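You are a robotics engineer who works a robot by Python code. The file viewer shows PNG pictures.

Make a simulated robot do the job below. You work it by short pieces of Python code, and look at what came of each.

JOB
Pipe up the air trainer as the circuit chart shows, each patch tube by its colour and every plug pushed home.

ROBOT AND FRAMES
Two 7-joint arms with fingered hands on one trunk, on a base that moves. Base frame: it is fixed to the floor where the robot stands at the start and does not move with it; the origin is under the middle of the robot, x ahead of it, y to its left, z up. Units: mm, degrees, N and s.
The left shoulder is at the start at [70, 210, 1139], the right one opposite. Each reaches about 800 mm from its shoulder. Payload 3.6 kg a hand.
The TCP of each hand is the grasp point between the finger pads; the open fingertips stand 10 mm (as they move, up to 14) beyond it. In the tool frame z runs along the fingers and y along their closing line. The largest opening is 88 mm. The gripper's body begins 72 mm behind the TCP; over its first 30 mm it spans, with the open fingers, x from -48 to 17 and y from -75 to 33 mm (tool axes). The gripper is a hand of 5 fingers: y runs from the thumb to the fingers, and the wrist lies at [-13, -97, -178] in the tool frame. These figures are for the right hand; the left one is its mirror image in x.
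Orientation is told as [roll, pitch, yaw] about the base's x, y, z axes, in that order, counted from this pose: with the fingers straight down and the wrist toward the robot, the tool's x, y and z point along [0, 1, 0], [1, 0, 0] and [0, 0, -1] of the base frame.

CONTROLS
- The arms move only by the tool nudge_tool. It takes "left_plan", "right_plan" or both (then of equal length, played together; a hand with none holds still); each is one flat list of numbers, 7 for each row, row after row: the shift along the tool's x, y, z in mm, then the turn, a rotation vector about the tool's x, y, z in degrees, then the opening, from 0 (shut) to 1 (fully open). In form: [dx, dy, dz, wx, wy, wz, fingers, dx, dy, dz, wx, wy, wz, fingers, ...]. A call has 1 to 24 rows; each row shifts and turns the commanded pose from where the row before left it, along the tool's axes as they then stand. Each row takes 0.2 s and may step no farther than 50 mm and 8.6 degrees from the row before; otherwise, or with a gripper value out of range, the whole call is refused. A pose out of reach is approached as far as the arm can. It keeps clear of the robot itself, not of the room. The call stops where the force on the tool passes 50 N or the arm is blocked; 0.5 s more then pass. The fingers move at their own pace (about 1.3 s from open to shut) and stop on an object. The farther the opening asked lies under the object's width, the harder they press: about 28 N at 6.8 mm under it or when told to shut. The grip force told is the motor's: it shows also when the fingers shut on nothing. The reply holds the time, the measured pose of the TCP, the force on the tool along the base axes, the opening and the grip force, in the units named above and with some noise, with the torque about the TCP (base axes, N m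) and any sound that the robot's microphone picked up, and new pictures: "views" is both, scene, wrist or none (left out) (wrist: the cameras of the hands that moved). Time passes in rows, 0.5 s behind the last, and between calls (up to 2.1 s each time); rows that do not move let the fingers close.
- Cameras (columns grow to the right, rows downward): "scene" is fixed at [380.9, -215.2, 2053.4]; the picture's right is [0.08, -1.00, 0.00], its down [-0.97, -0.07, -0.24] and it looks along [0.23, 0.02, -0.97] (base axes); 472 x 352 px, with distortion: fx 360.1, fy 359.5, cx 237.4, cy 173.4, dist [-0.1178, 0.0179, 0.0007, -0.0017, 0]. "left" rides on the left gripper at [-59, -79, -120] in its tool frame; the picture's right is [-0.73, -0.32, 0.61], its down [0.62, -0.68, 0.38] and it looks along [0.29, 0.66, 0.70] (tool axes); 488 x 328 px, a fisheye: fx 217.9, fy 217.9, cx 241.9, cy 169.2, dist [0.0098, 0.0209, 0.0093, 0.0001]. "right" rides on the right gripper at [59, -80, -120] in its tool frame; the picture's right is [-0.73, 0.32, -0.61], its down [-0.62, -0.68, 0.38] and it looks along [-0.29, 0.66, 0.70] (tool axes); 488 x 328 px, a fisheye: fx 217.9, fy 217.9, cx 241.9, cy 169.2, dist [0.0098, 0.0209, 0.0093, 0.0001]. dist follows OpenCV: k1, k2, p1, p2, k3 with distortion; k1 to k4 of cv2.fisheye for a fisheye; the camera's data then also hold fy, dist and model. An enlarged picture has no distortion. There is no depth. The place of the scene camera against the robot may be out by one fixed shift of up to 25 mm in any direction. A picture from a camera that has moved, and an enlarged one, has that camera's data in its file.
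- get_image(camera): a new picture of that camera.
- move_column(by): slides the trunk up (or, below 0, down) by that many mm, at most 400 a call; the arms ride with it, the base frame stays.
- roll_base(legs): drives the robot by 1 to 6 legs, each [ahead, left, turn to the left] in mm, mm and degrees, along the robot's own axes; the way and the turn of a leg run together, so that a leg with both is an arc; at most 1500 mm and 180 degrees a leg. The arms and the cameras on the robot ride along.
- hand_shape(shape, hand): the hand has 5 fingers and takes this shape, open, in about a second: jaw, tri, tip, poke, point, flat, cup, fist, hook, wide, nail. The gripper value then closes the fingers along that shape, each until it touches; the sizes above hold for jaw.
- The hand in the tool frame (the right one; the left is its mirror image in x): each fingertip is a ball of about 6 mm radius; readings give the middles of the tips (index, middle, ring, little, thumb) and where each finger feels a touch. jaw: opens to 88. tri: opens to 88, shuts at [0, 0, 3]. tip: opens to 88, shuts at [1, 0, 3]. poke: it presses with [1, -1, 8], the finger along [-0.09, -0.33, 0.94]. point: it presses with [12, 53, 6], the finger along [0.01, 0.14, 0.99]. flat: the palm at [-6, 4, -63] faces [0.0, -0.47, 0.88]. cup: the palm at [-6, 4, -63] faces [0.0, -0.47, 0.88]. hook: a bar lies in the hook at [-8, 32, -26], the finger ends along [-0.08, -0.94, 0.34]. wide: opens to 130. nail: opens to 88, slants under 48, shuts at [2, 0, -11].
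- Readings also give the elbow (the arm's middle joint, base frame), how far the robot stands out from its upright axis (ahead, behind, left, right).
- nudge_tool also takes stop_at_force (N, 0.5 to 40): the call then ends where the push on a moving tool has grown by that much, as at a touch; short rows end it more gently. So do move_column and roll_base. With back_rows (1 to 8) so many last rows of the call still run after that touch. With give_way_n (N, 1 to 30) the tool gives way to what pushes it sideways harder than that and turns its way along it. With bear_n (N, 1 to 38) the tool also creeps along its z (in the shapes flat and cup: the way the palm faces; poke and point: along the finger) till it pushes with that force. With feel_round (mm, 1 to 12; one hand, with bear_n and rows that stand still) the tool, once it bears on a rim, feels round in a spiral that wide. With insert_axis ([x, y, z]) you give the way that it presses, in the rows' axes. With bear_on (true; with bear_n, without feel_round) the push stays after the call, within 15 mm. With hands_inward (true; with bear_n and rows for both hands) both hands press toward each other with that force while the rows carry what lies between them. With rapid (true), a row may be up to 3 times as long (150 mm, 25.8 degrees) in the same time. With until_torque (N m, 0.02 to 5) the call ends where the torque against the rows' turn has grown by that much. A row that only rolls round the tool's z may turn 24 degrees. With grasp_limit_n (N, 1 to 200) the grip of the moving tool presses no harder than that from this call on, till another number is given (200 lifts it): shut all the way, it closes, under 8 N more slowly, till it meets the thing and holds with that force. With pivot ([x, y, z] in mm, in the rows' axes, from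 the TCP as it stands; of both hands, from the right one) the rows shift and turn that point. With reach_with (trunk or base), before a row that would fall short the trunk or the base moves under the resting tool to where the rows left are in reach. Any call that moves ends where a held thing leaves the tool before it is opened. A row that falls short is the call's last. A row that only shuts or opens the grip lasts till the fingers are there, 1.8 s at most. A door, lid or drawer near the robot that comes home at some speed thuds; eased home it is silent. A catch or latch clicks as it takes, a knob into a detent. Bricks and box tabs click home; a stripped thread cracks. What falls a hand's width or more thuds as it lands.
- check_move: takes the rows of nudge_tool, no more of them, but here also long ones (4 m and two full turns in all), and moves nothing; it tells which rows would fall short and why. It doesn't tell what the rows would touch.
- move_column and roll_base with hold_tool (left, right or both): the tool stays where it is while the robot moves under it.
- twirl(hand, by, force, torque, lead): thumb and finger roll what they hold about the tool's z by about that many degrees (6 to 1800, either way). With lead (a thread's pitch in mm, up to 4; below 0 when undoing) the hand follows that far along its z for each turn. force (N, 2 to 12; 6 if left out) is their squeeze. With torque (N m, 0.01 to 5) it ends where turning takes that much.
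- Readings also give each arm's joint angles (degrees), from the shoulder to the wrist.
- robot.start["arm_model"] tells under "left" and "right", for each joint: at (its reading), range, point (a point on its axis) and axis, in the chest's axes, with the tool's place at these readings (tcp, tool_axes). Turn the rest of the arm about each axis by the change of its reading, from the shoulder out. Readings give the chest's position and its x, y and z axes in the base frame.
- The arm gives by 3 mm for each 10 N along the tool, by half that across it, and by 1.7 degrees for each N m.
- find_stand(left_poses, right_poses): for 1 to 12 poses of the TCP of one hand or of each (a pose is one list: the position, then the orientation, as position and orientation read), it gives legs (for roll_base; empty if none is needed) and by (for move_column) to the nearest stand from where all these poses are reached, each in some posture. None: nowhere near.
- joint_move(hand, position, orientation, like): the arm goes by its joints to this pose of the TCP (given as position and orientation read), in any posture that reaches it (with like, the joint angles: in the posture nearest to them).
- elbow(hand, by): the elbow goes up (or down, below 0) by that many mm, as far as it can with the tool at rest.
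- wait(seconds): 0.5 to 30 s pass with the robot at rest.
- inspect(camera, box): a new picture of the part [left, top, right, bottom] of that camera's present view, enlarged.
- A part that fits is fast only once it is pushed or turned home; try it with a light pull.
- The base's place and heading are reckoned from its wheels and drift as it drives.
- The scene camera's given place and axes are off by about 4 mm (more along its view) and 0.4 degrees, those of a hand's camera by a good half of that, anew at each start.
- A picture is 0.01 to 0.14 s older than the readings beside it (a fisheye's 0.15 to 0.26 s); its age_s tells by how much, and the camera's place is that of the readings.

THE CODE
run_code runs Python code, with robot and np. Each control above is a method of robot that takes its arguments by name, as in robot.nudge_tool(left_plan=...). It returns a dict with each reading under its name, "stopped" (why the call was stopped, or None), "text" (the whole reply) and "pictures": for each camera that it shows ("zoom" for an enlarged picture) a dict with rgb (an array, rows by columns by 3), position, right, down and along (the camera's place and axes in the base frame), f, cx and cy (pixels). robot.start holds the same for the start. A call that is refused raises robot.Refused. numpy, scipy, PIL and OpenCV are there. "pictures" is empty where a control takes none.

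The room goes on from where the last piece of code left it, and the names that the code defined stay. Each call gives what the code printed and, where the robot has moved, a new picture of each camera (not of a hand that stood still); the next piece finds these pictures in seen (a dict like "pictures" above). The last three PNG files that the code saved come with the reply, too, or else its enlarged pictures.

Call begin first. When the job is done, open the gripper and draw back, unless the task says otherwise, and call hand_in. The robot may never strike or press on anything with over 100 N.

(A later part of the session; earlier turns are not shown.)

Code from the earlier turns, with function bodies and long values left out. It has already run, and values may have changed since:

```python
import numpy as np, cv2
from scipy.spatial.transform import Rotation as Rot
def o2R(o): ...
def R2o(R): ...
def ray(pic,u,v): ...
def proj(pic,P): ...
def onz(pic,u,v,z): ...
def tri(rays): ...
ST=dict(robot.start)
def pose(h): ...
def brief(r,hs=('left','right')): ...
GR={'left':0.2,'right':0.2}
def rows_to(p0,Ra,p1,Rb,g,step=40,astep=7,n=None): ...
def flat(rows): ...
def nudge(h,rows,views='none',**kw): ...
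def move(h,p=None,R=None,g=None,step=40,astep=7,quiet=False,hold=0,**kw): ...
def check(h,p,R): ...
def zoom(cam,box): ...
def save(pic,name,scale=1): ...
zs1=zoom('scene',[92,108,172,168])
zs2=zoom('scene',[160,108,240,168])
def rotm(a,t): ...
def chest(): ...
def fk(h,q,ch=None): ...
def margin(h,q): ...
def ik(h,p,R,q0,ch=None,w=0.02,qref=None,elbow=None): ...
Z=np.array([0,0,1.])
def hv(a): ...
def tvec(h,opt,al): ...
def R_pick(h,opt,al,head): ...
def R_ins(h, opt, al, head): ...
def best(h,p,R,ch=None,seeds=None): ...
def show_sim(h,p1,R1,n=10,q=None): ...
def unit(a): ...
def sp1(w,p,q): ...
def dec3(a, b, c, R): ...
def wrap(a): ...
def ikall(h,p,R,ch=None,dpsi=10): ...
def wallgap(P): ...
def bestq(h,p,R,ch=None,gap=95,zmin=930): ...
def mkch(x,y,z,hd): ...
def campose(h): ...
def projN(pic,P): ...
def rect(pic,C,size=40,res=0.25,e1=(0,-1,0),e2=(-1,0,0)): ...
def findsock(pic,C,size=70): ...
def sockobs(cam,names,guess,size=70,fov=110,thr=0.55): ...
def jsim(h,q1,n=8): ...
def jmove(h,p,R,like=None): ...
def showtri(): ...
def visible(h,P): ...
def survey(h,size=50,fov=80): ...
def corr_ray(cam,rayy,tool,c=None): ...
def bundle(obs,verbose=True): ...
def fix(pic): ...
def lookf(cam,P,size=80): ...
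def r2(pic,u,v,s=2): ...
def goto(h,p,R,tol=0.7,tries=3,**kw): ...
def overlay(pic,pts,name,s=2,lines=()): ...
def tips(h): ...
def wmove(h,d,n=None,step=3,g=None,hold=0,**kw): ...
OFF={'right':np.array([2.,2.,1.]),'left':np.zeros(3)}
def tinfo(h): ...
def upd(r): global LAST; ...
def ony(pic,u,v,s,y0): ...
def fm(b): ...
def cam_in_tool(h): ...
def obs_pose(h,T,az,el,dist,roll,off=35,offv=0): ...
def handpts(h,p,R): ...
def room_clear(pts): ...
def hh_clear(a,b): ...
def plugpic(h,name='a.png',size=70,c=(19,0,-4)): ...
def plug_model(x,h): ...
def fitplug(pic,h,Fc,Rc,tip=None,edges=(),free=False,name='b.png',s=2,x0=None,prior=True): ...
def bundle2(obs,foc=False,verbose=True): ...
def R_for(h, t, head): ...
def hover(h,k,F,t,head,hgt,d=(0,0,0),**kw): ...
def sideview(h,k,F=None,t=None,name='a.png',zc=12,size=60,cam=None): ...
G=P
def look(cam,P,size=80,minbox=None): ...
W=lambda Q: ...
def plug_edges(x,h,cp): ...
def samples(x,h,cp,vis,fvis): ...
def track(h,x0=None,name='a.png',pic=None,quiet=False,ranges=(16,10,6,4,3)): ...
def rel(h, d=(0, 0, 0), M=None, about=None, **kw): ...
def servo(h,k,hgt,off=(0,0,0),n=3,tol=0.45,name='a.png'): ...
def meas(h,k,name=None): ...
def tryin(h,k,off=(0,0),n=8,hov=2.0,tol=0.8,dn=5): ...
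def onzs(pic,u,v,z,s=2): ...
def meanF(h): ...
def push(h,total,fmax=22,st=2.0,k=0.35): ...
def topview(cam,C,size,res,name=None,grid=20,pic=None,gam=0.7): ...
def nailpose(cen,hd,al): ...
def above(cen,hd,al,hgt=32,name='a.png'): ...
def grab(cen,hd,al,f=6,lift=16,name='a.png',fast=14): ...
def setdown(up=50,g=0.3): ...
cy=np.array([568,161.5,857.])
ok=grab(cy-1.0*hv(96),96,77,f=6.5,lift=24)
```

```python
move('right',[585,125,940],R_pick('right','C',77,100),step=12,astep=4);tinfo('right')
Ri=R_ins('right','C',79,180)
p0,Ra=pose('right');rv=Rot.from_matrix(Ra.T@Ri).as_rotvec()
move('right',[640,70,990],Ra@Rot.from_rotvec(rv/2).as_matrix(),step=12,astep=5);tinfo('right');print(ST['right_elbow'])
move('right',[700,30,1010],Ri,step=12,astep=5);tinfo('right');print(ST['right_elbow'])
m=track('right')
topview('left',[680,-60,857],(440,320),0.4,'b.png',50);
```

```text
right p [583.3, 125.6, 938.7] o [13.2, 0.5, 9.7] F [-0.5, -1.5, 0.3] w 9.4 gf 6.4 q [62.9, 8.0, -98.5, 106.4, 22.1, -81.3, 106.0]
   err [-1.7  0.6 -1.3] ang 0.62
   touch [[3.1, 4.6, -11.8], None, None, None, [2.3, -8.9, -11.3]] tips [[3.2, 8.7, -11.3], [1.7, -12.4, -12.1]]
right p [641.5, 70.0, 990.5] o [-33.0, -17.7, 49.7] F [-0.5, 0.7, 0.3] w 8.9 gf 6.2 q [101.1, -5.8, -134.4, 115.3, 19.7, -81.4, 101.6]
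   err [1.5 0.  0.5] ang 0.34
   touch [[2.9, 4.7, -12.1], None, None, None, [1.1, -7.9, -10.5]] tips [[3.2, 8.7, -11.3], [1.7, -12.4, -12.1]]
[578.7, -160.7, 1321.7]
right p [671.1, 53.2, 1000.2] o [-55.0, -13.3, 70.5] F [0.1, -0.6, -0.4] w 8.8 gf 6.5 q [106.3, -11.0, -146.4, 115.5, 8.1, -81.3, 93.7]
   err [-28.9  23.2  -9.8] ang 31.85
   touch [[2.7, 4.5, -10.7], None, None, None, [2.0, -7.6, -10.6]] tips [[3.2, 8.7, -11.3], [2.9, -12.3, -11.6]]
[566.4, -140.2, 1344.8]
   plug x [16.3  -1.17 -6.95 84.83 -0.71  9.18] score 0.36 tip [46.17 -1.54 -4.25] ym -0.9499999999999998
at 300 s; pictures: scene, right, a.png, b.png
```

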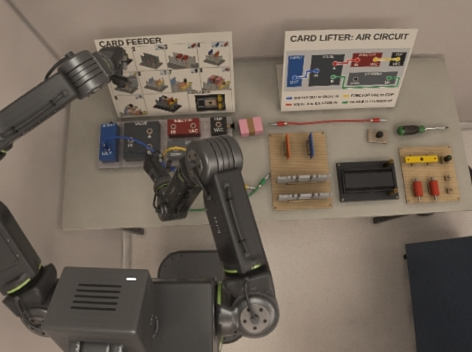

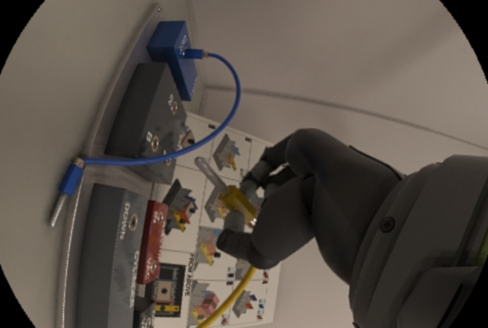

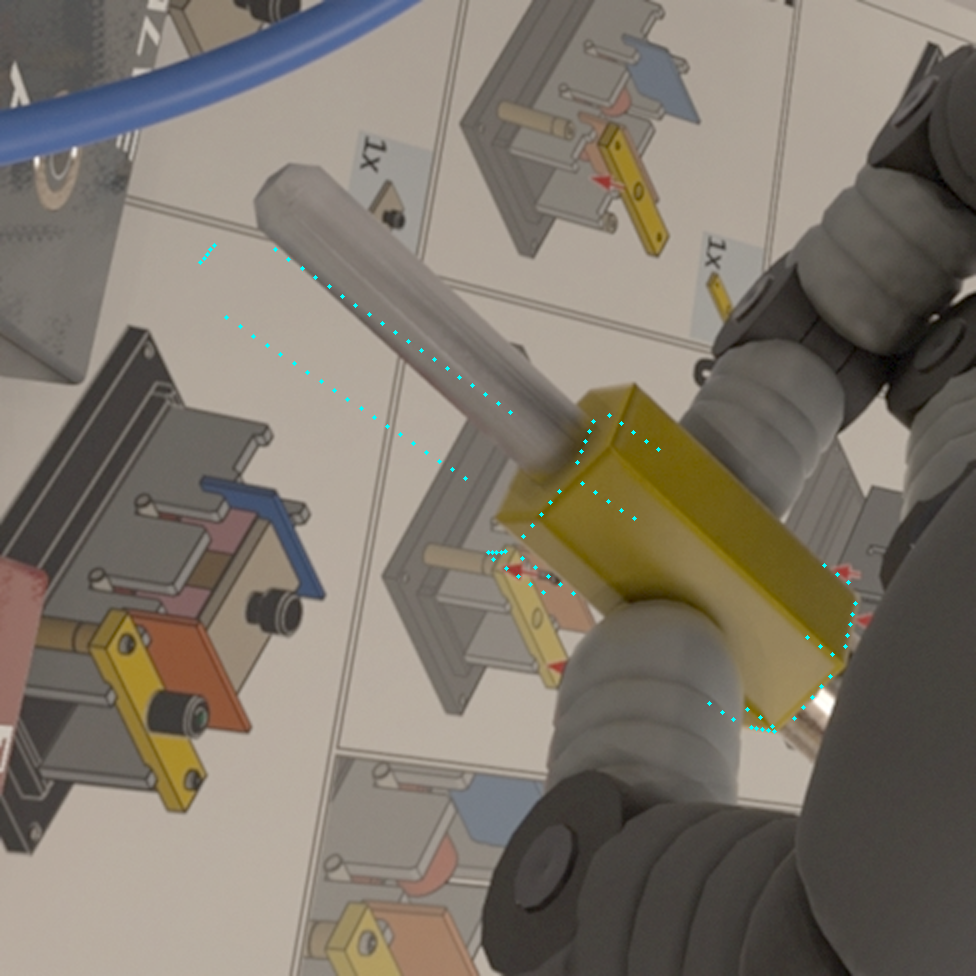

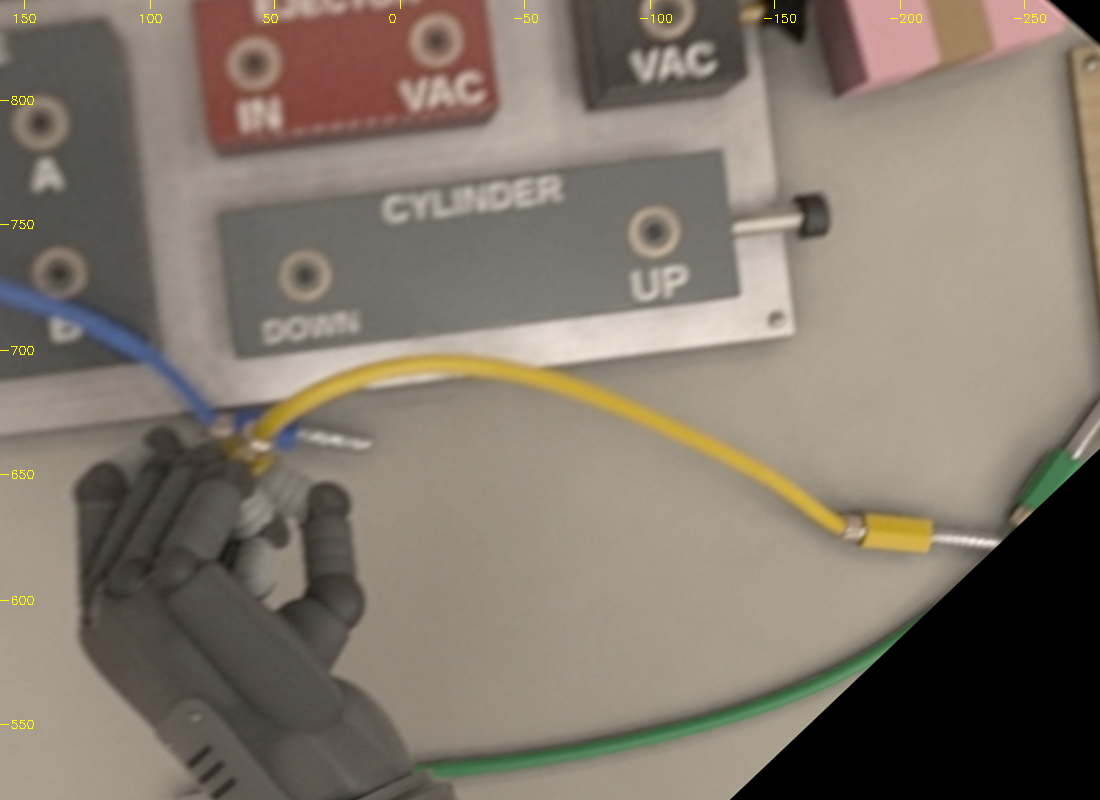

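```python
r=wmove('right',[0,0,0],n=1,hold=1,grasp_limit_n=8);tinfo('right')
def fam(p,R,ch=None):
    s=ikall('right',p,R,ch);s.sort(key=lambda a:a[2][2])
    for a in s: print('   ',int(a[0]),a[1].round(0),a[2].round(0))
p,R=pose('right')
print('shifted');fam([740,0,1020],R)
print('target');fam([740,0,1020],R_ins('right','C',85,185))
zp=plugpic('right',None)
fitplug(zp,'right',Fc={0:(635,384),1:(616,449),2:(548,514),3:(499,521)},Rc={0:(857,602),1:(842,666)},tip=(274,184),edges=[(325,168),(580,402),(262,235),(520,465)],name='a.png')
```

```text
right p [671.1, 53.3, 1000.0] o [-55.0, -13.3, 70.5] F [-0.2, -1.0, 0.1] w 7.7 gf 8.1 q [106.3, -11.0, -146.4, 115.5, 8.1, -81.3, 93.7]
   touch [[2.9, 5.0, -10.4], None, None, None, [2.8, -8.5, -11.1]] tips [[2.9, 9.0, -10.4], [2.9, -12.3, -11.6]]
shifted
    21 [  7.  -2. -27. 113.  -6. -49. -50.] [ 347. -212.  984.]
    13 [  4.  -9. -21. 113.  -4. -48. -61.] [ 326. -177.  986.]
    28 [ 11.   5. -32. 113.  -8. -50. -39.] [ 370. -245.  988.]
    5 [  1. -17. -16. 113.  -1. -48. -73.] [ 309. -141.  995.]
    29 [ 16.  12. -39. 113. -10. -51. -28.] [ 395. -276.  999.]
    28 [ 22.  18. -46. 113. -11. -53. -17.] [ 421. -302. 1015.]
    26 [ 28.  23. -54. 113. -12. -54.  -7.] [ 448. -324. 1036.]
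    24 [ 36.  27. -63. 113. -13. -56.   3.] [ 474. -340. 1063.]
    22 [ 45.  30. -73. 113. -13. -58.  13.] [ 500. -351. 1093.]
    20 [ 54.  32. -84. 113. -13. -60.  23.] [ 523. -355. 1125.]
    19 [ 64.  32. -95. 113. -12. -62.  33.] [ 544. -354. 1160.]
    17 [  73.   30. -105.  113.  -11.  -64.   42.] [ 561. -346. 1196.]
    15 [  82.   28. -116.  113.  -10.  -65.   51.] [ 575. -332. 1232.]
    14 [  90.   24. -125.  113.   -9.  -67.   60.] [ 585. -312. 1266.]
    13 [  96.   18. -133.  113.   -7.  -68.   70.] [ 590. -288. 1298.]
    6 [ 102.   12. -140.  113.   -5.  -69.   79.] [ 590. -259. 1327.]
    0 [ 107.    6. -147.  113.   -3.  -69.   88.] [ 586. -227. 1352.]
target
    20 [  -0.   -2.  -17.  109.   40.  -31. -127.] [ 309. -218.  979.]
    20 [  -0.   -2.  -17.  109. -140.   31.   53.] [ 309. -218.  979.]
    28 [   2.    5.  -23.  109.   33.  -26. -113.] [ 326. -254.  980.]
    17 [   2.    5.  -23.  109. -147.   26.   67.] [ 326. -254.  980.]
    12 [  -2.  -10.  -11.  109.   44.  -36. -138.] [ 296. -181.  983.]
    12 [  -2.  -10.  -11.  109. -136.   36.   42.] [ 296. -181.  983.]
    34 [  6.  12. -29. 109.  22. -22. -95.] [ 347. -287.  986.]
    6 [   6.   12.  -29.  109. -158.   22.   86.] [ 347. -287.  986.]
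    5 [  -3.  -18.   -5.  109.   46.  -42. -147.] [ 287. -144.  993.]
    5 [  -3.  -18.   -5.  109. -134.   42.   33.] [ 287. -144.  993.]
    34 [ 10.  19. -37. 109.   6. -20. -72.] [ 370. -317.  998.]
    34 [ 16.  25. -45. 109. -11. -20. -47.] [ 395. -342. 1015.]
    34 [ 23.  30. -54. 109. -26. -23. -25.] [ 422. -362. 1036.]
    9 [ 23.  30. -54. 109. 154.  23. 155.] [ 422. -362. 1036.]
    34 [ 31.  34. -65. 109. -36. -27.  -8.] [ 449. -376. 1061.]
    0 [ 31.  34. -65. 109. 144.  27. 172.] [ 449. -376. 1061.]
    34 [ 40.  37. -76. 109. -42. -32.   5.] [ 475. -385. 1089.]
    34 [ 50.  38. -88. 109. -45. -38.  15.] [ 501. -386. 1119.]
    7 [  50.   38.  -88.  109.  135.   38. -165.] [ 501. -386. 1119.]
    34 [  60.   37. -100.  109.  -46.  -44.   24.] [ 524. -382. 1150.]
    16 [  60.   37. -100.  109.  134.   44. -156.] [ 524. -382. 1150.]
    31 [  70.   35. -112.  109.  -46.  -50.   32.] [ 545. -371. 1182.]
    24 [  70.   35. -112.  109.  134.   50. -148.] [ 545. -371. 1182.]
    24 [  78.   32. -123.  109.  -45.  -56.   39.] [ 563. -354. 1213.]
    24 [  78.   32. -123.  109.  135.   56. -141.] [ 563. -354. 1213.]
    14 [  85.   27. -132.  109.  -43.  -62.   46.] [ 577. -331. 1242.]
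    14 [  85.   27. -132.  109.  137.   62. -134.] [ 577. -331. 1242.]
    6 [  91.   21. -141.  109.  -40.  -67.   53.] [ 587. -304. 1269.]
    6 [  91.   21. -141.  109.  140.   67. -127.] [ 587. -304. 1269.]
x [ 16.7   -0.22 -10.7   94.06   2.41 -45.52] sd [0.2  0.33 0.46 0.58 0.45 0.9 ] rms 1.52
tip [ 46.6    1.04 -12.82] t [ 1.    0.04 -0.07]
at 303 s; pictures: scene, a.png
```

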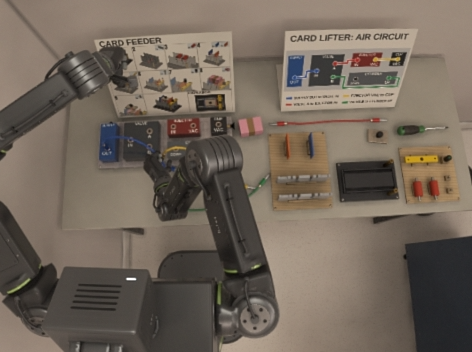

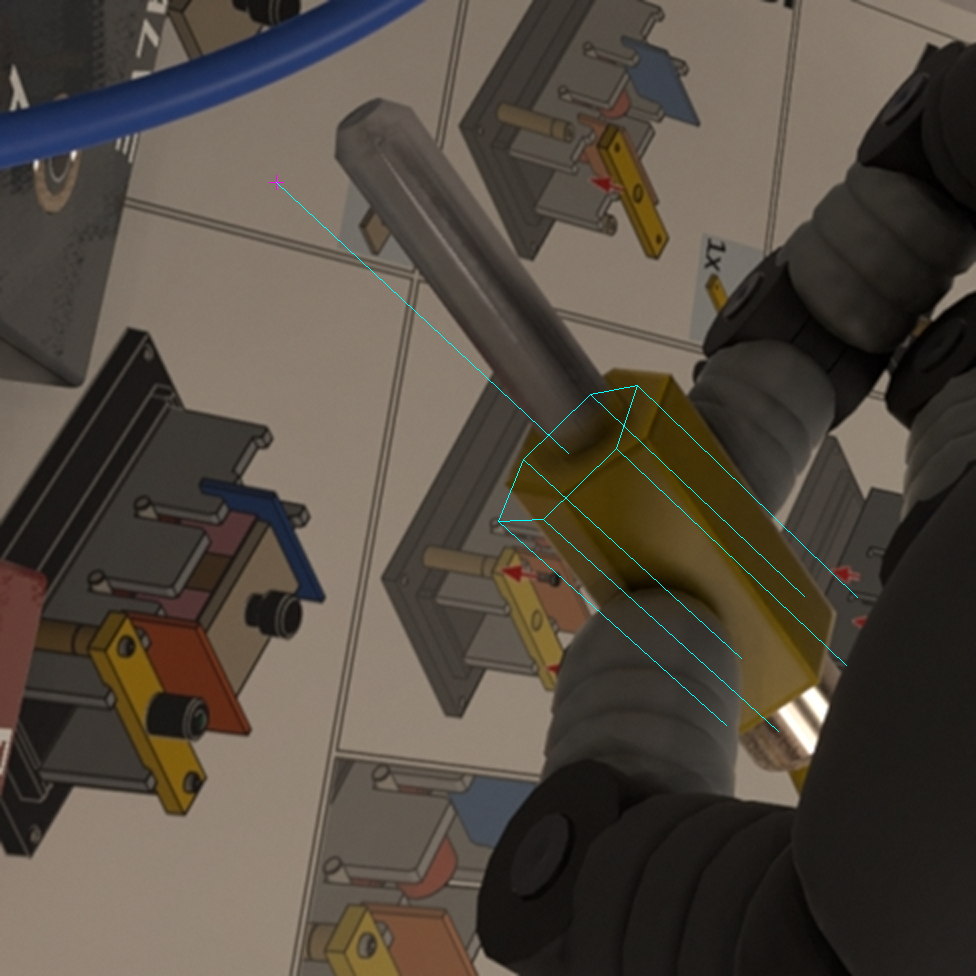

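```python
p,R=pose('right')
move('right',[715,20,1015],rotm(Z,np.radians(30))@R,step=15,astep=6);tinfo('right');print(ST['right_elbow'])
r=upd(robot.elbow(hand='right',by=-130));print(ST['right_elbow'],ST['right_joint angles'])
move('right',[730,20,1020],R_ins('right','C',80,222),step=15,astep=6);tinfo('right');print(ST['right_elbow'])
z1=plugpic('right',None);upd(robot.wait(seconds=3));z2=plugpic('right',None)
save(np.hstack([z1['rgb'],z2['rgb']]),'a.png',1.3)
topview('left',[680,-60,857],(440,320),0.4,'b.png',50);
```

```text
right p [716.0, 19.5, 1016.4] o [-54.9, -12.8, 100.6] F [0.1, -0.1, -0.2] w 7.1 gf 8.2 q [104.1, 21.4, -144.5, 112.6, -41.2, -43.2, 89.1]
   err [ 1.  -0.5  1.4] ang 0.52
   touch [[2.9, 5.8, -9.8], None, None, None, [1.9, -8.0, -10.3]] tips [[2.9, 9.0, -10.4], [2.9, -12.3, -11.6]]
[581.4, -307.0, 1334.0]
[540.0, -391.0, 1206.9] [73.8, 39.9, -105.2, 112.3, -17.6, -25.2, 36.6]
right p [728.9, 21.9, 1019.1] o [-80.4, -0.1, 132.0] F [0.5, 0.4, -1.1] w 7.6 gf 7.6 q [41.1, 37.9, -63.6, 95.4, -47.1, 23.8, 13.2]
   err [-1.1  1.9 -0.9] ang 0.41
   touch [[3.1, 5.3, -10.0], None, None, None, [1.8, -8.3, -10.5]] tips [[4.3, 7.5, -12.0], [1.6, -12.3, -12.5]]
[480.7, -392.2, 1098.9]
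at 312 s; pictures: scene, right, a.png, b.png
```

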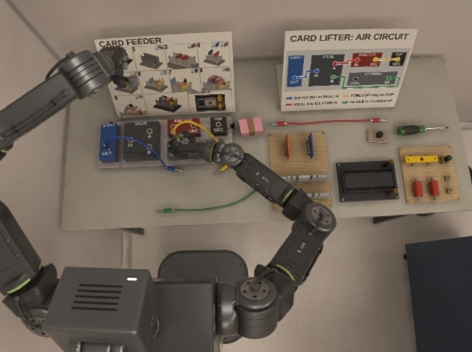

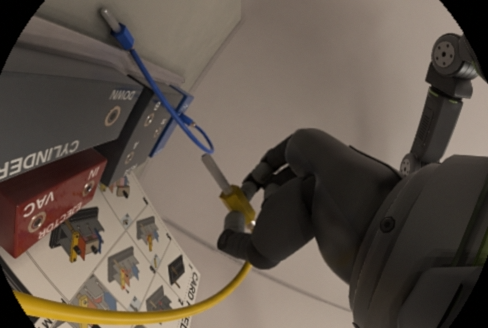

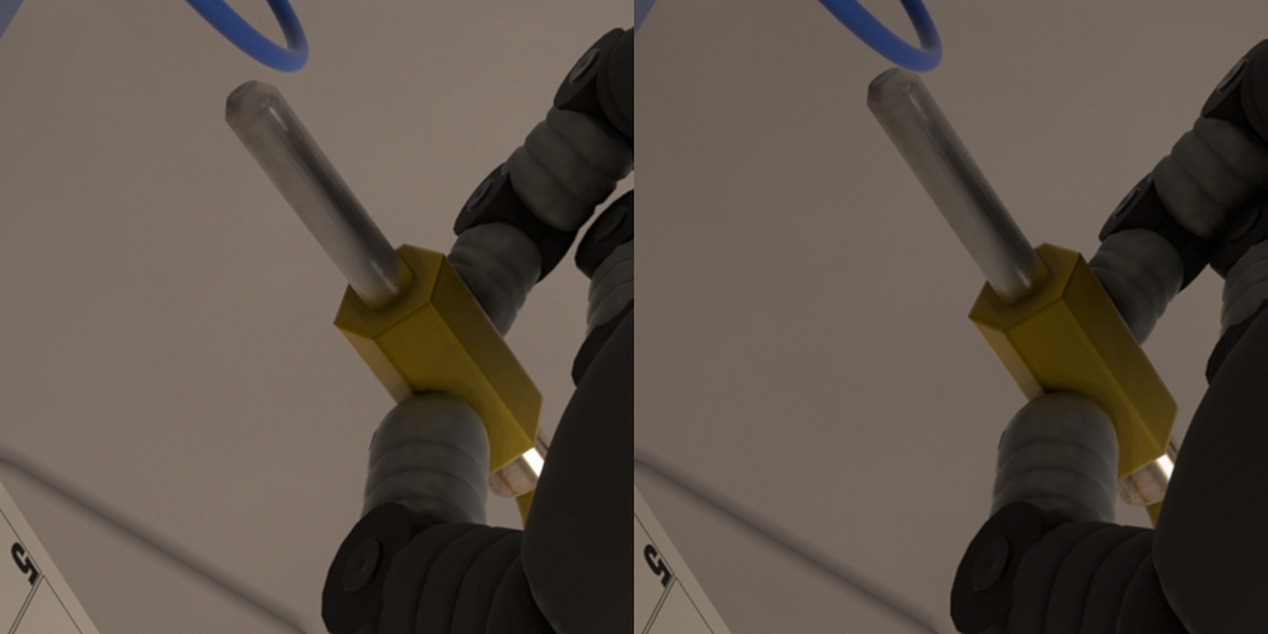

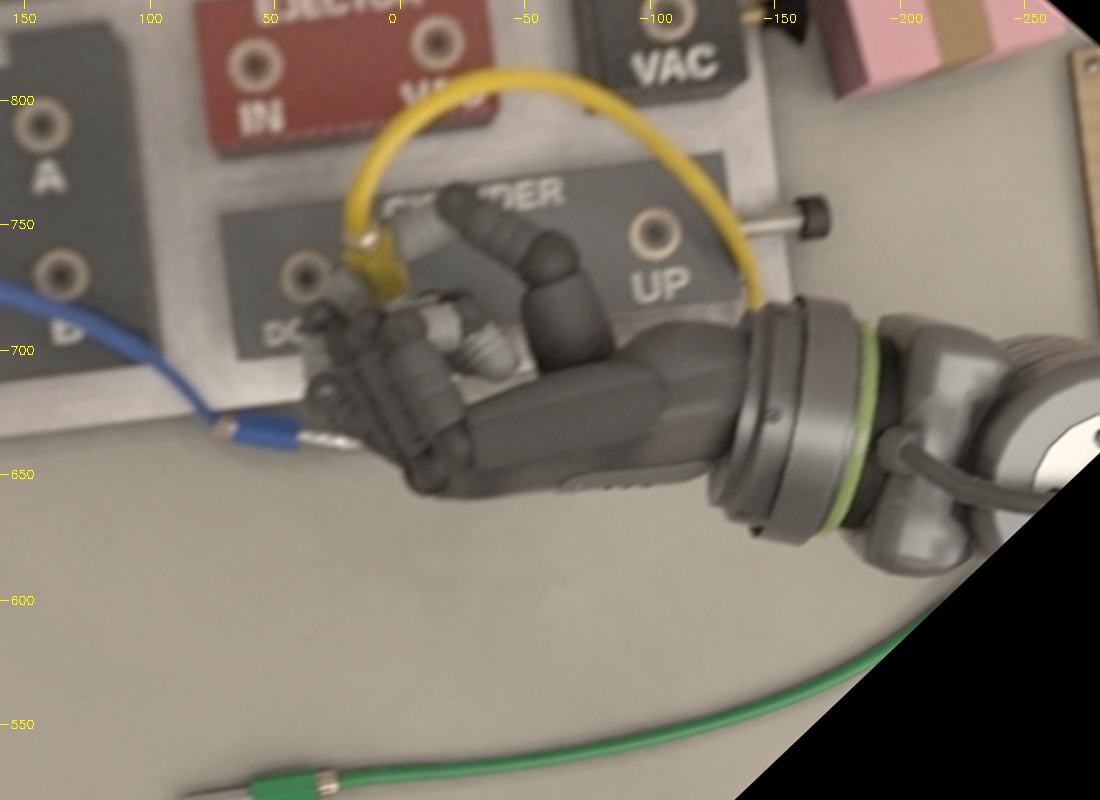

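```python
zs1['cam']=zs2['cam']='scene'
ims=[topview('scene',[765,180,899.7],(240,170),0.3,None,20,pic=fix(zs1)),topview('scene',[785,-20,899.7],(240,170),0.3,None,20,pic=fix(zs2))]
save(ims[0],'a.png');save(ims[1],'b.png')
print(G)
```

```text
{'OUT': array([711.1 , 271.97, 899.77]), 'IN': array([745.79, 195.79, 899.77]), 'A': array([781.63, 134.81, 899.77]), 'B': array([726.  , 127.78, 899.76]), 'EIN': array([803.52,  55.8 , 899.76]), 'VAC': array([812.05, -11.65, 899.76]), 'CUP': array([822.76, -97.09, 899.76]), 'DOWN': array([725.18,  36.93, 899.75]), 'UP': array([741.39, -92.06, 899.75])}
at 312 s; pictures: a.png, b.png
```

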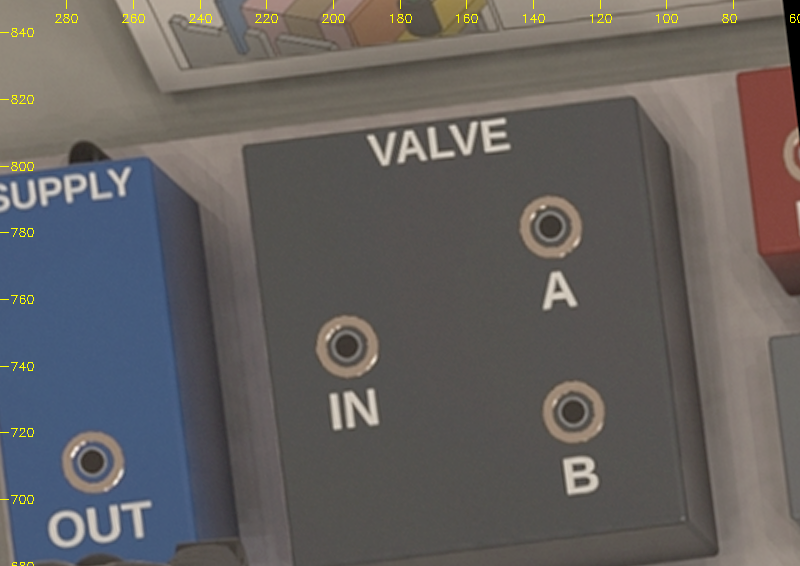

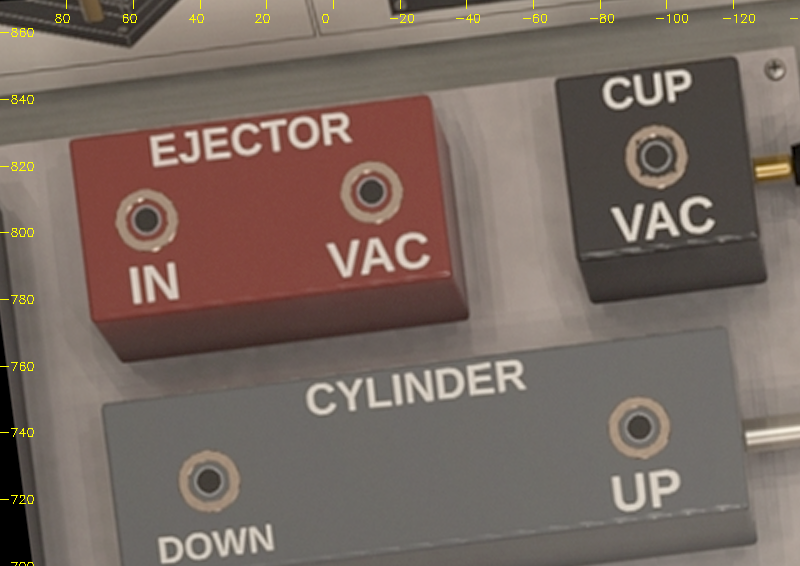

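```python
move('right',[735,20,1020],o2R([-55,-10,100]),step=15,astep=6);tinfo('right');print(ST['right_elbow'])
move('right',[735,30,1010],o2R([-25,-10,55]),step=15,astep=6);tinfo('right');print(ST['right_elbow'])
move('right',[733,60,965],R_pick('right','C',80,97),step=15,astep=6);tinfo('right');print(ST['right_elbow'])
zp=plugpic('right')
topview('scene',[680,-40,857],(520,360),0.5,'b.png',50);
```

```text
right p [735.0, 18.3, 1021.7] o [-55.0, -10.1, 99.8] F [0.8, -0.1, -0.8] w 7.2 gf 7.9 q [81.7, 36.9, -112.2, 109.7, -17.3, -25.8, 41.7]
   err [ 0.  -1.7  1.7] ang 0.22
   touch [[3.1, 5.1, -11.1], None, None, None, [1.8, -7.6, -10.2]] tips [[2.9, 8.1, -11.7], [3.1, -11.5, -12.2]]
[553.3, -379.1, 1237.5]
right p [734.5, 32.1, 1010.5] o [-25.2, -10.0, 55.3] F [-1.1, -0.7, -0.7] w 7.1 gf 8.1 q [84.7, 23.9, -107.3, 106.3, 23.2, -56.4, 54.7]
   err [-0.5  2.1  0.5] ang 0.33
   touch [[3.9, 5.0, -11.5], None, None, None, [2.3, -8.0, -10.9]] tips [[2.9, 8.1, -11.7], [3.1, -11.5, -12.2]]
[583.4, -312.0, 1251.7]
right p [733.1, 59.7, 964.8] o [10.0, 0.3, 6.9] F [0.5, -0.4, -0.3] w 6.5 gf 8.0 q [70.2, 17.4, -91.8, 92.1, 34.6, -67.6, 87.9]
   err [ 0.1 -0.3 -0.2] ang 0.32
   touch [[3.0, 5.1, -10.7], None, None, None, [2.2, -8.4, -11.4]] tips [[2.1, 7.9, -9.8], [2.0, -12.0, -12.2]]
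[569.6, -277.6, 1187.7]
at 320 s; pictures: scene, right, a.png, b.png
```

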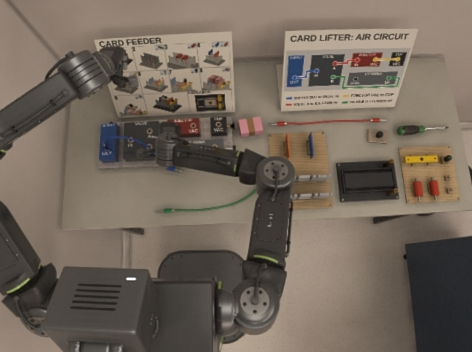

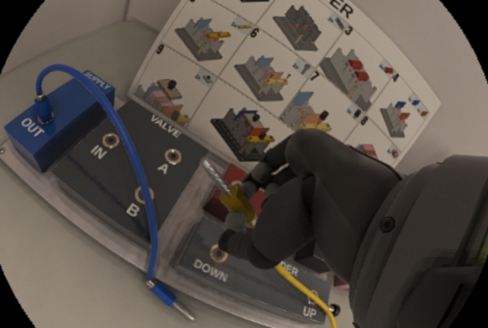

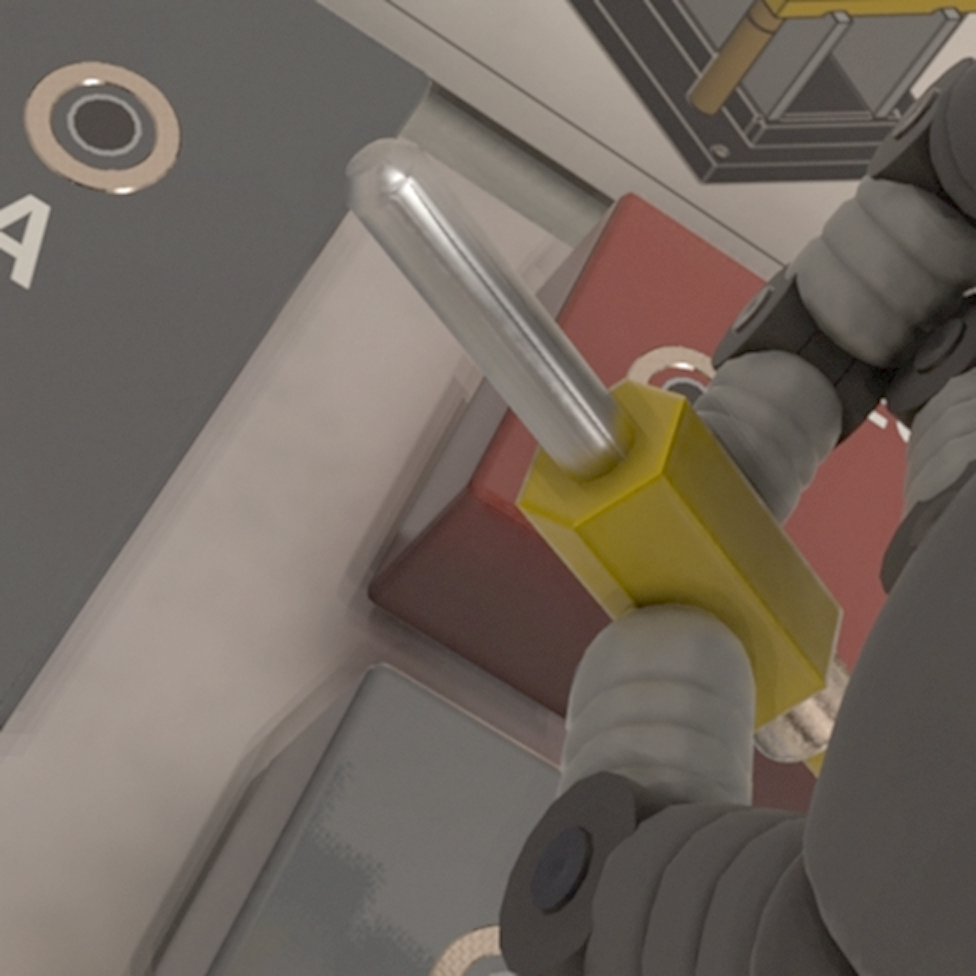

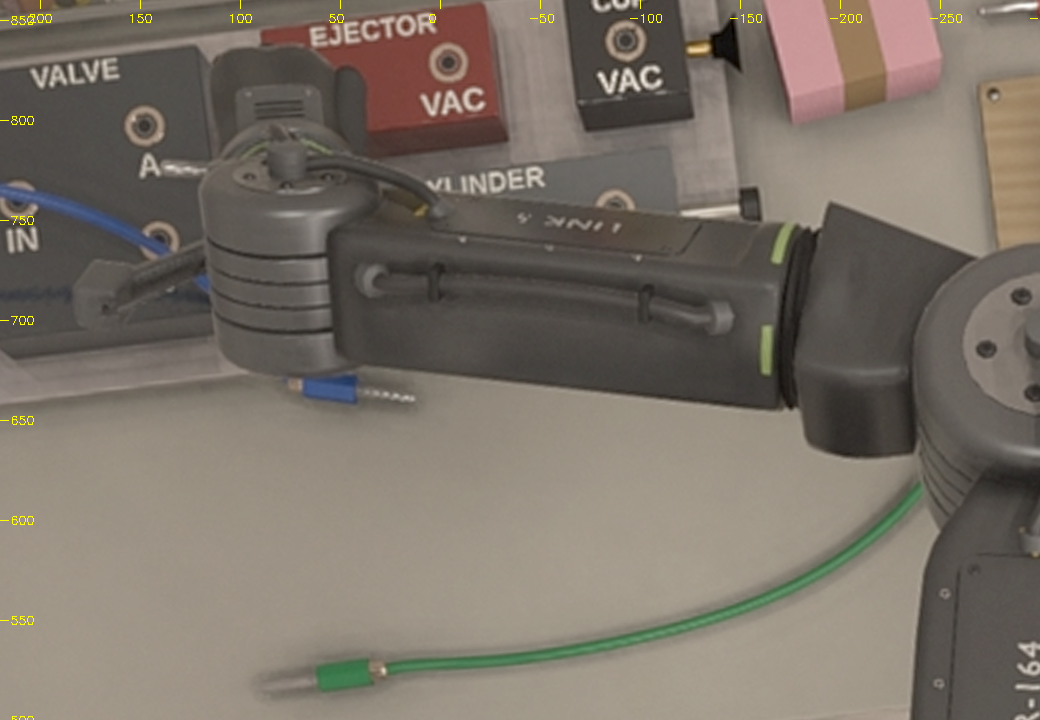

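```python
GAP=np.array([731.,83.0,904.5])
p,R=nailpose(GAP,97,80)
goto('right',p+[0,0,25],R,tries=2,step=8)
r=wmove('right',[0,0,-14],step=2,stop_at_force=2)
z1=plugpic('right',None,100,(8,0,-8))
goto('right',p+[0,0,8],R,tries=2,step=3,stop_at_force=2)
r=wmove('right',[0,0,-9],step=1,stop_at_force=2);tinfo('right');print(pose('right')[0]-p)
z2=plugpic('right',None,100,(8,0,-8))
save(np.hstack([z1['rgb'],z2['rgb']]),'a.png',1.5)
```

```text
right p [731.5, 81.1, 919.4] o [9.9, -0.1, 6.9] F [0.5, -0.3, 0.3] w 6.3 gf 8.3 q [66.6, 12.1, -94.5, 84.2, 30.3, -63.6, 89.9]
   err [-0.21 -0.23 -0.96] elbow [565.0, -251.3, 1162.2] gap 722
right p [732.2, 81.8, 905.9] o [9.9, -0.1, 6.9] F [0.0, 0.0, 0.2] w 6.3 gf 7.7 q [65.1, 11.3, -94.8, 82.0, 29.0, -62.1, 90.0]
right p [732.0, 81.0, 904.0] o [10.1, 0.0, 6.9] F [-0.2, -0.3, 1.0] w 6.7 gf 8.0 q [64.9, 11.5, -94.7, 81.8, 29.0, -61.7, 89.9]
   err [ 0.29 -0.33  0.64] elbow [562.1, -246.1, 1156.5] gap 717
right p [733.0, 80.7, 894.5] o [10.1, 0.0, 6.8] F [-0.5, 0.4, 0.2] w 6.3 gf 8.1 q [64.3, 11.0, -95.9, 80.3, 28.3, -60.3, 90.7]
   touch [[3.6, 3.8, -11.2], None, None, None, [2.7, -9.2, -11.2]] tips [[3.4, 7.3, -10.9], [2.8, -10.9, -13.0]]
[ 1.29 -0.63 -0.86]
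at 328 s; pictures: scene, right, a.png
```

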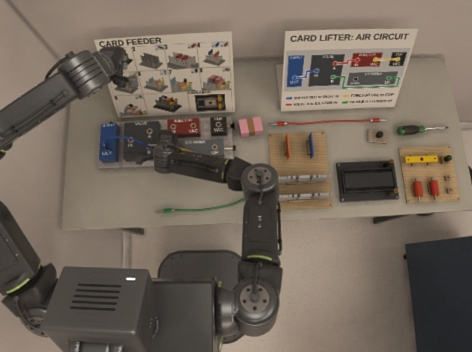

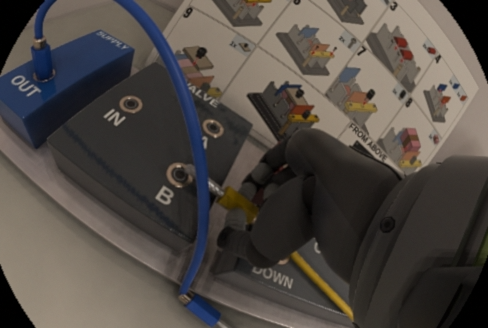

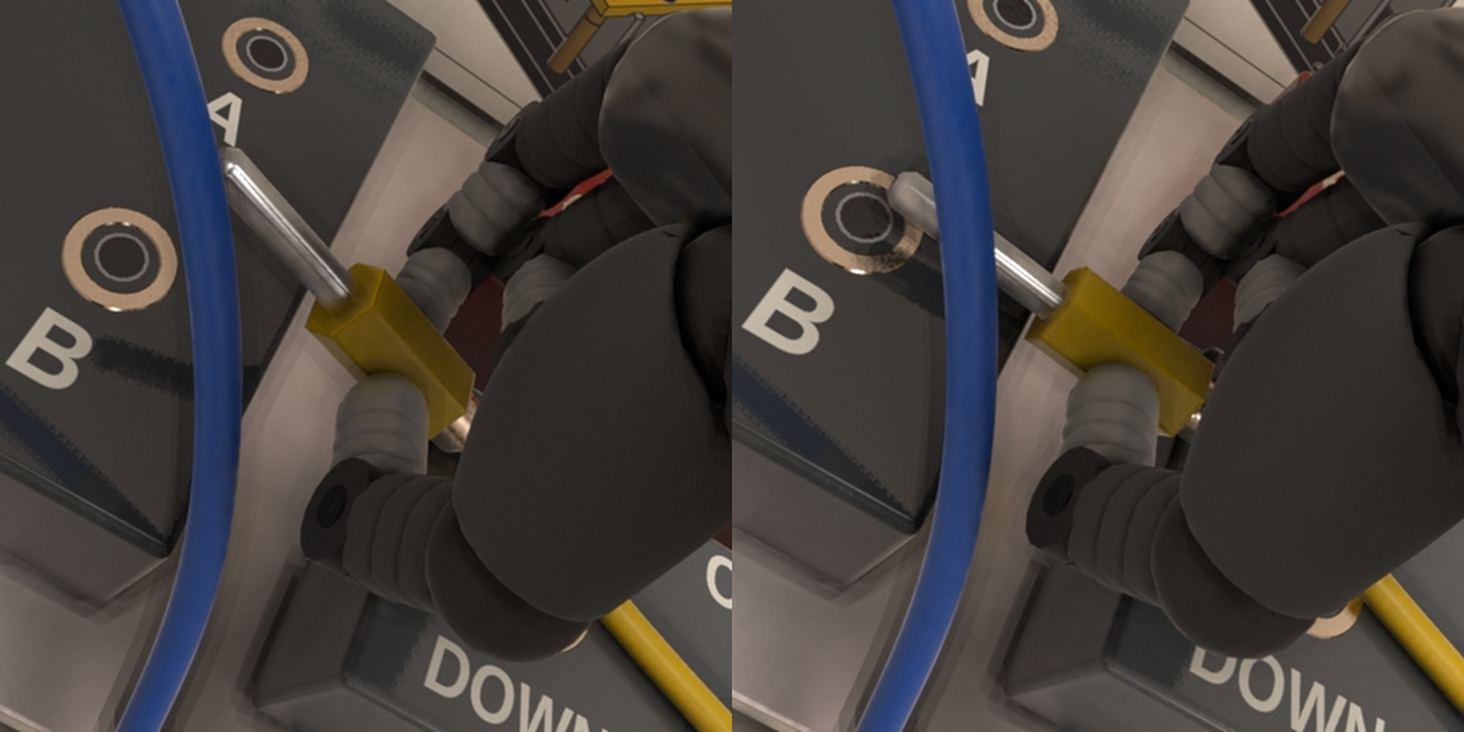

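```python
r=wmove('right',[0,0,-0.5],g=0.3,n=1,hold=2)
r=wmove('right',[0,0,50],step=10)
r=upd(robot.hand_shape(shape='tip',hand='right'));GR['right']=0.33
TC=np.array([0.3,-0.5,2.7])+OFF['right']
Rg=R_pick('right','C',65,97)
goto('right',GAP-Rg@TC+[0,0,30],Rg,tries=2,step=10,tol=1.2)
upd(robot.wait(seconds=0.5))
def axview(cen,hd,name='a.png',cam='right'):
    z=lookf(cam,cen,100)
    im,P=rect(z,cen,(100,60),0.1,e1=-hv(hd),e2=-hv(hd-90));im=(255*(im/255.)**0.7).astype(np.uint8).copy()
    cv2.drawMarker(im,(500,300),(255,0,255),cv2.MARKER_CROSS,30,1)
    for s_ in(-130,130): cv2.line(im,(500+s_,200),(500+s_,230),(0,255,255),1);cv2.line(im,(500+s_,370),(500+s_,400),(0,255,255),1)
    for s_ in(-450,430): cv2.line(im,(500+s_,300),(520+s_,300),(0,255,255),1)
    save(im,name);return z
axview(GAP,97);
```

```text
right p [733.0, 80.7, 894.4] o [10.1, 0.0, 6.8] F [0.6, -0.3, -0.9] w 26.4 gf 0.1 q [64.3, 11.0, -95.9, 80.3, 28.3, -60.2, 90.8]
right p [732.8, 80.9, 943.4] o [10.1, 0.0, 6.8] F [-0.3, -0.1, 0.3] w 26.4 gf 0.0 q [68.1, 12.9, -92.7, 86.6, 32.2, -65.9, 88.9]
right p [732.0, 79.4, 938.4] o [24.9, 0.2, 6.9] F [-1.1, -0.1, -0.6] w 34.1 gf 0.1 q [62.8, 20.1, -89.3, 90.1, 28.8, -51.9, 94.0]
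   err [ 0.42 -0.48  0.19] elbow [554.8, -294.4, 1152.3] gap 764
at 334 s; pictures: scene, right, a.png
```

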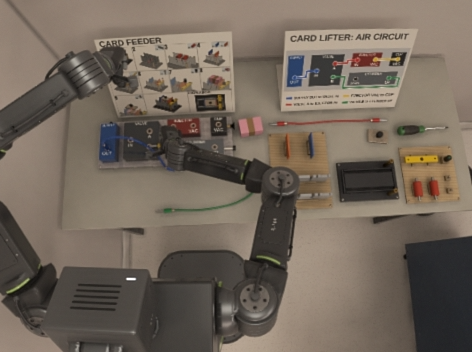

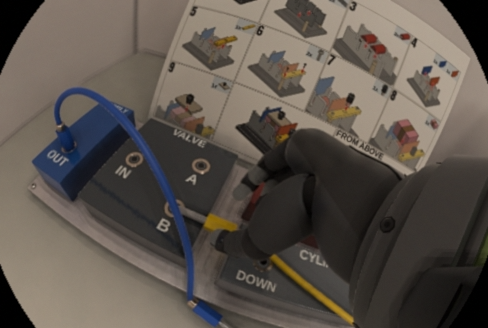

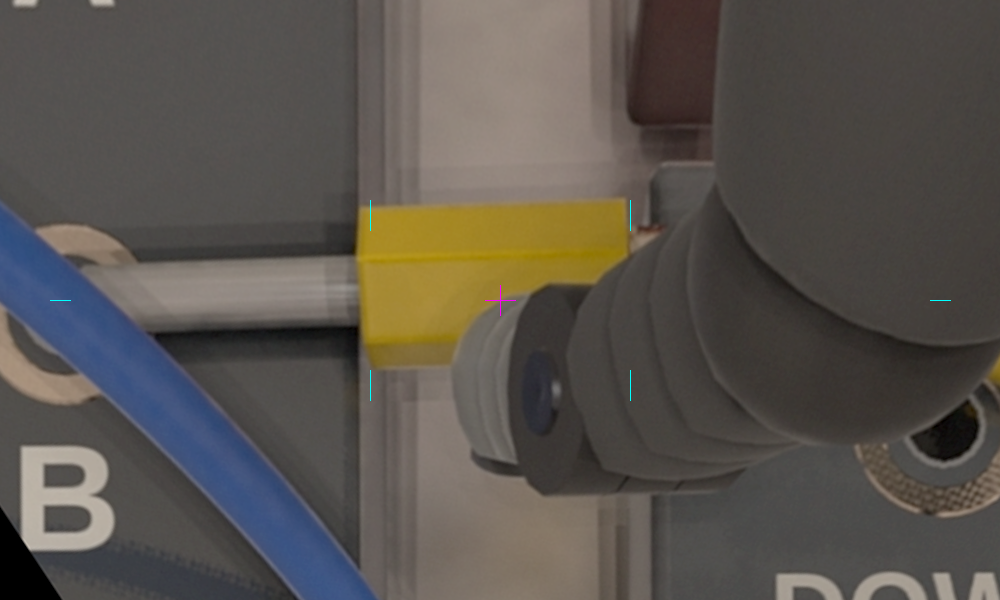

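```python
cen=GAP+1.3*hv(7)+1.0*hv(97)+[0,0,-1]
pg=cen-Rg@TC+[0,0,-6]
goto('right',pg+[0,0,16],Rg,tries=2,step=6,tol=0.8)
r=wmove('right',pg-pose('right')[0],step=1.5,stop_at_force=2.5);tinfo('right');print(pose('right')[0]-pg)
z1=plugpic('right',None,90,(8,0,0))
r=wmove('right',[0,0,0],g=0.0,n=1,hold=2,grasp_limit_n=8);tinfo('right')
r=wmove('right',[0,0,12],step=4,grasp_limit_n=15,hold=2);tinfo('right')
z2=plugpic('right',None,90,(8,0,0))
save(np.hstack([z1['rgb'],z2['rgb']]),'a.png',1.5)
```

```text
right p [732.6, 79.1, 918.0] o [24.8, -0.1, 7.4] F [-0.3, -0.2, 0.0] w 29.4 gf 0.0 q [60.6, 19.0, -89.6, 86.9, 26.5, -49.3, 93.6]
   err [-0.15 -1.93  0.79] elbow [550.5, -287.1, 1140.5] gap 757
right p [731.9, 82.0, 900.5] o [24.9, -0.2, 7.4] F [1.0, -0.2, -0.7] w 29.4 gf 0.1 q [59.6, 18.1, -90.9, 84.5, 24.9, -47.2, 94.8]
   touch None tips [[-0.1, 20.2, 2.9], [0.2, -21.6, 3.3]]
[-0.85  0.97 -0.71]
right p [732.1, 82.3, 900.2] o [24.9, -0.2, 7.4] F [-0.4, 0.1, 0.4] w 6.7 gf 6.1 q [59.6, 18.0, -90.9, 84.4, 24.9, -47.1, 94.7]
   touch [[2.8, 10.5, -13.4], None, None, None, [1.9, -2.2, -5.0]] tips [[2.4, 5.2, 2.8], [1.0, -4.8, 0.9]]
right p [732.5, 82.2, 913.3] o [24.9, -0.1, 7.4] F [0.0, -0.5, -0.2] w 6.0 gf 11.4 q [60.5, 18.4, -90.3, 86.0, 26.1, -48.6, 94.3]
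   touch [[4.4, 8.7, -14.1], None, None, None, [0.9, -4.8, -15.5]] tips [[3.2, 4.7, 1.5], [-0.3, -2.1, 0.7]]
at 342 s; pictures: scene, right, a.png
```

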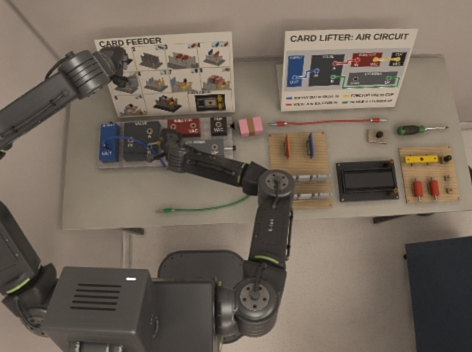

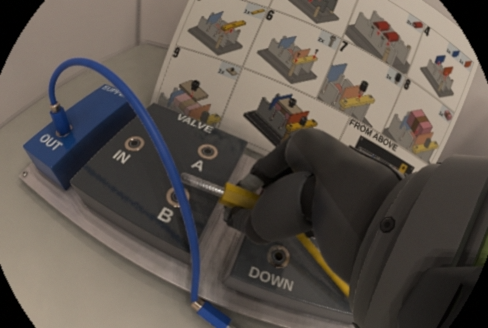

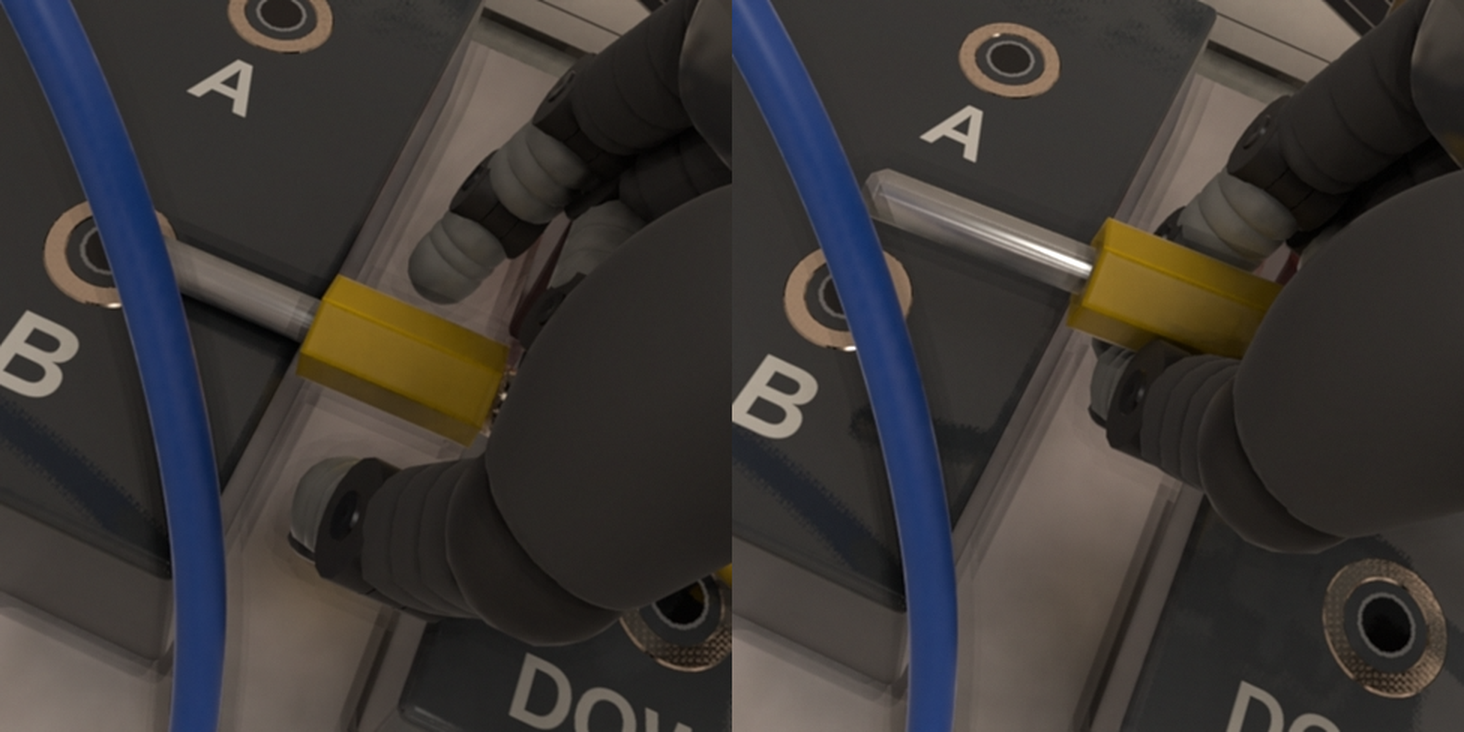

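```python
r=wmove('right',[0,-25,45],step=8);tinfo('right')
r=upd(robot.wait(seconds=2));brief(r,('right',));tinfo('right')
zp=plugpic('right')
```

```text
right p [732.2, 57.3, 958.7] o [24.9, -0.2, 7.4] F [0.3, 0.4, 0.0] w 3.3 gf 6.7 q [64.9, 24.5, -89.2, 95.1, 30.9, -52.5, 93.1]
   touch [[2.0, 10.7, -15.1], None, None, None, [2.2, -4.5, -15.1]] tips [[1.1, 5.4, 3.3], [1.1, -2.3, 1.2]]
right p [732.1, 57.3, 958.5] o [24.9, -0.2, 7.4] F [0.9, 0.8, -0.2] w 3.8 gf 6.8 q [64.9, 24.5, -89.2, 95.1, 30.9, -52.5, 93.0]
   touch [[1.6, 11.1, -15.7], None, None, None, [0.6, -5.0, -15.0]] tips [[1.1, 5.4, 3.3], [1.1, -2.3, 1.2]]
at 346 s; pictures: scene, right, a.png
```

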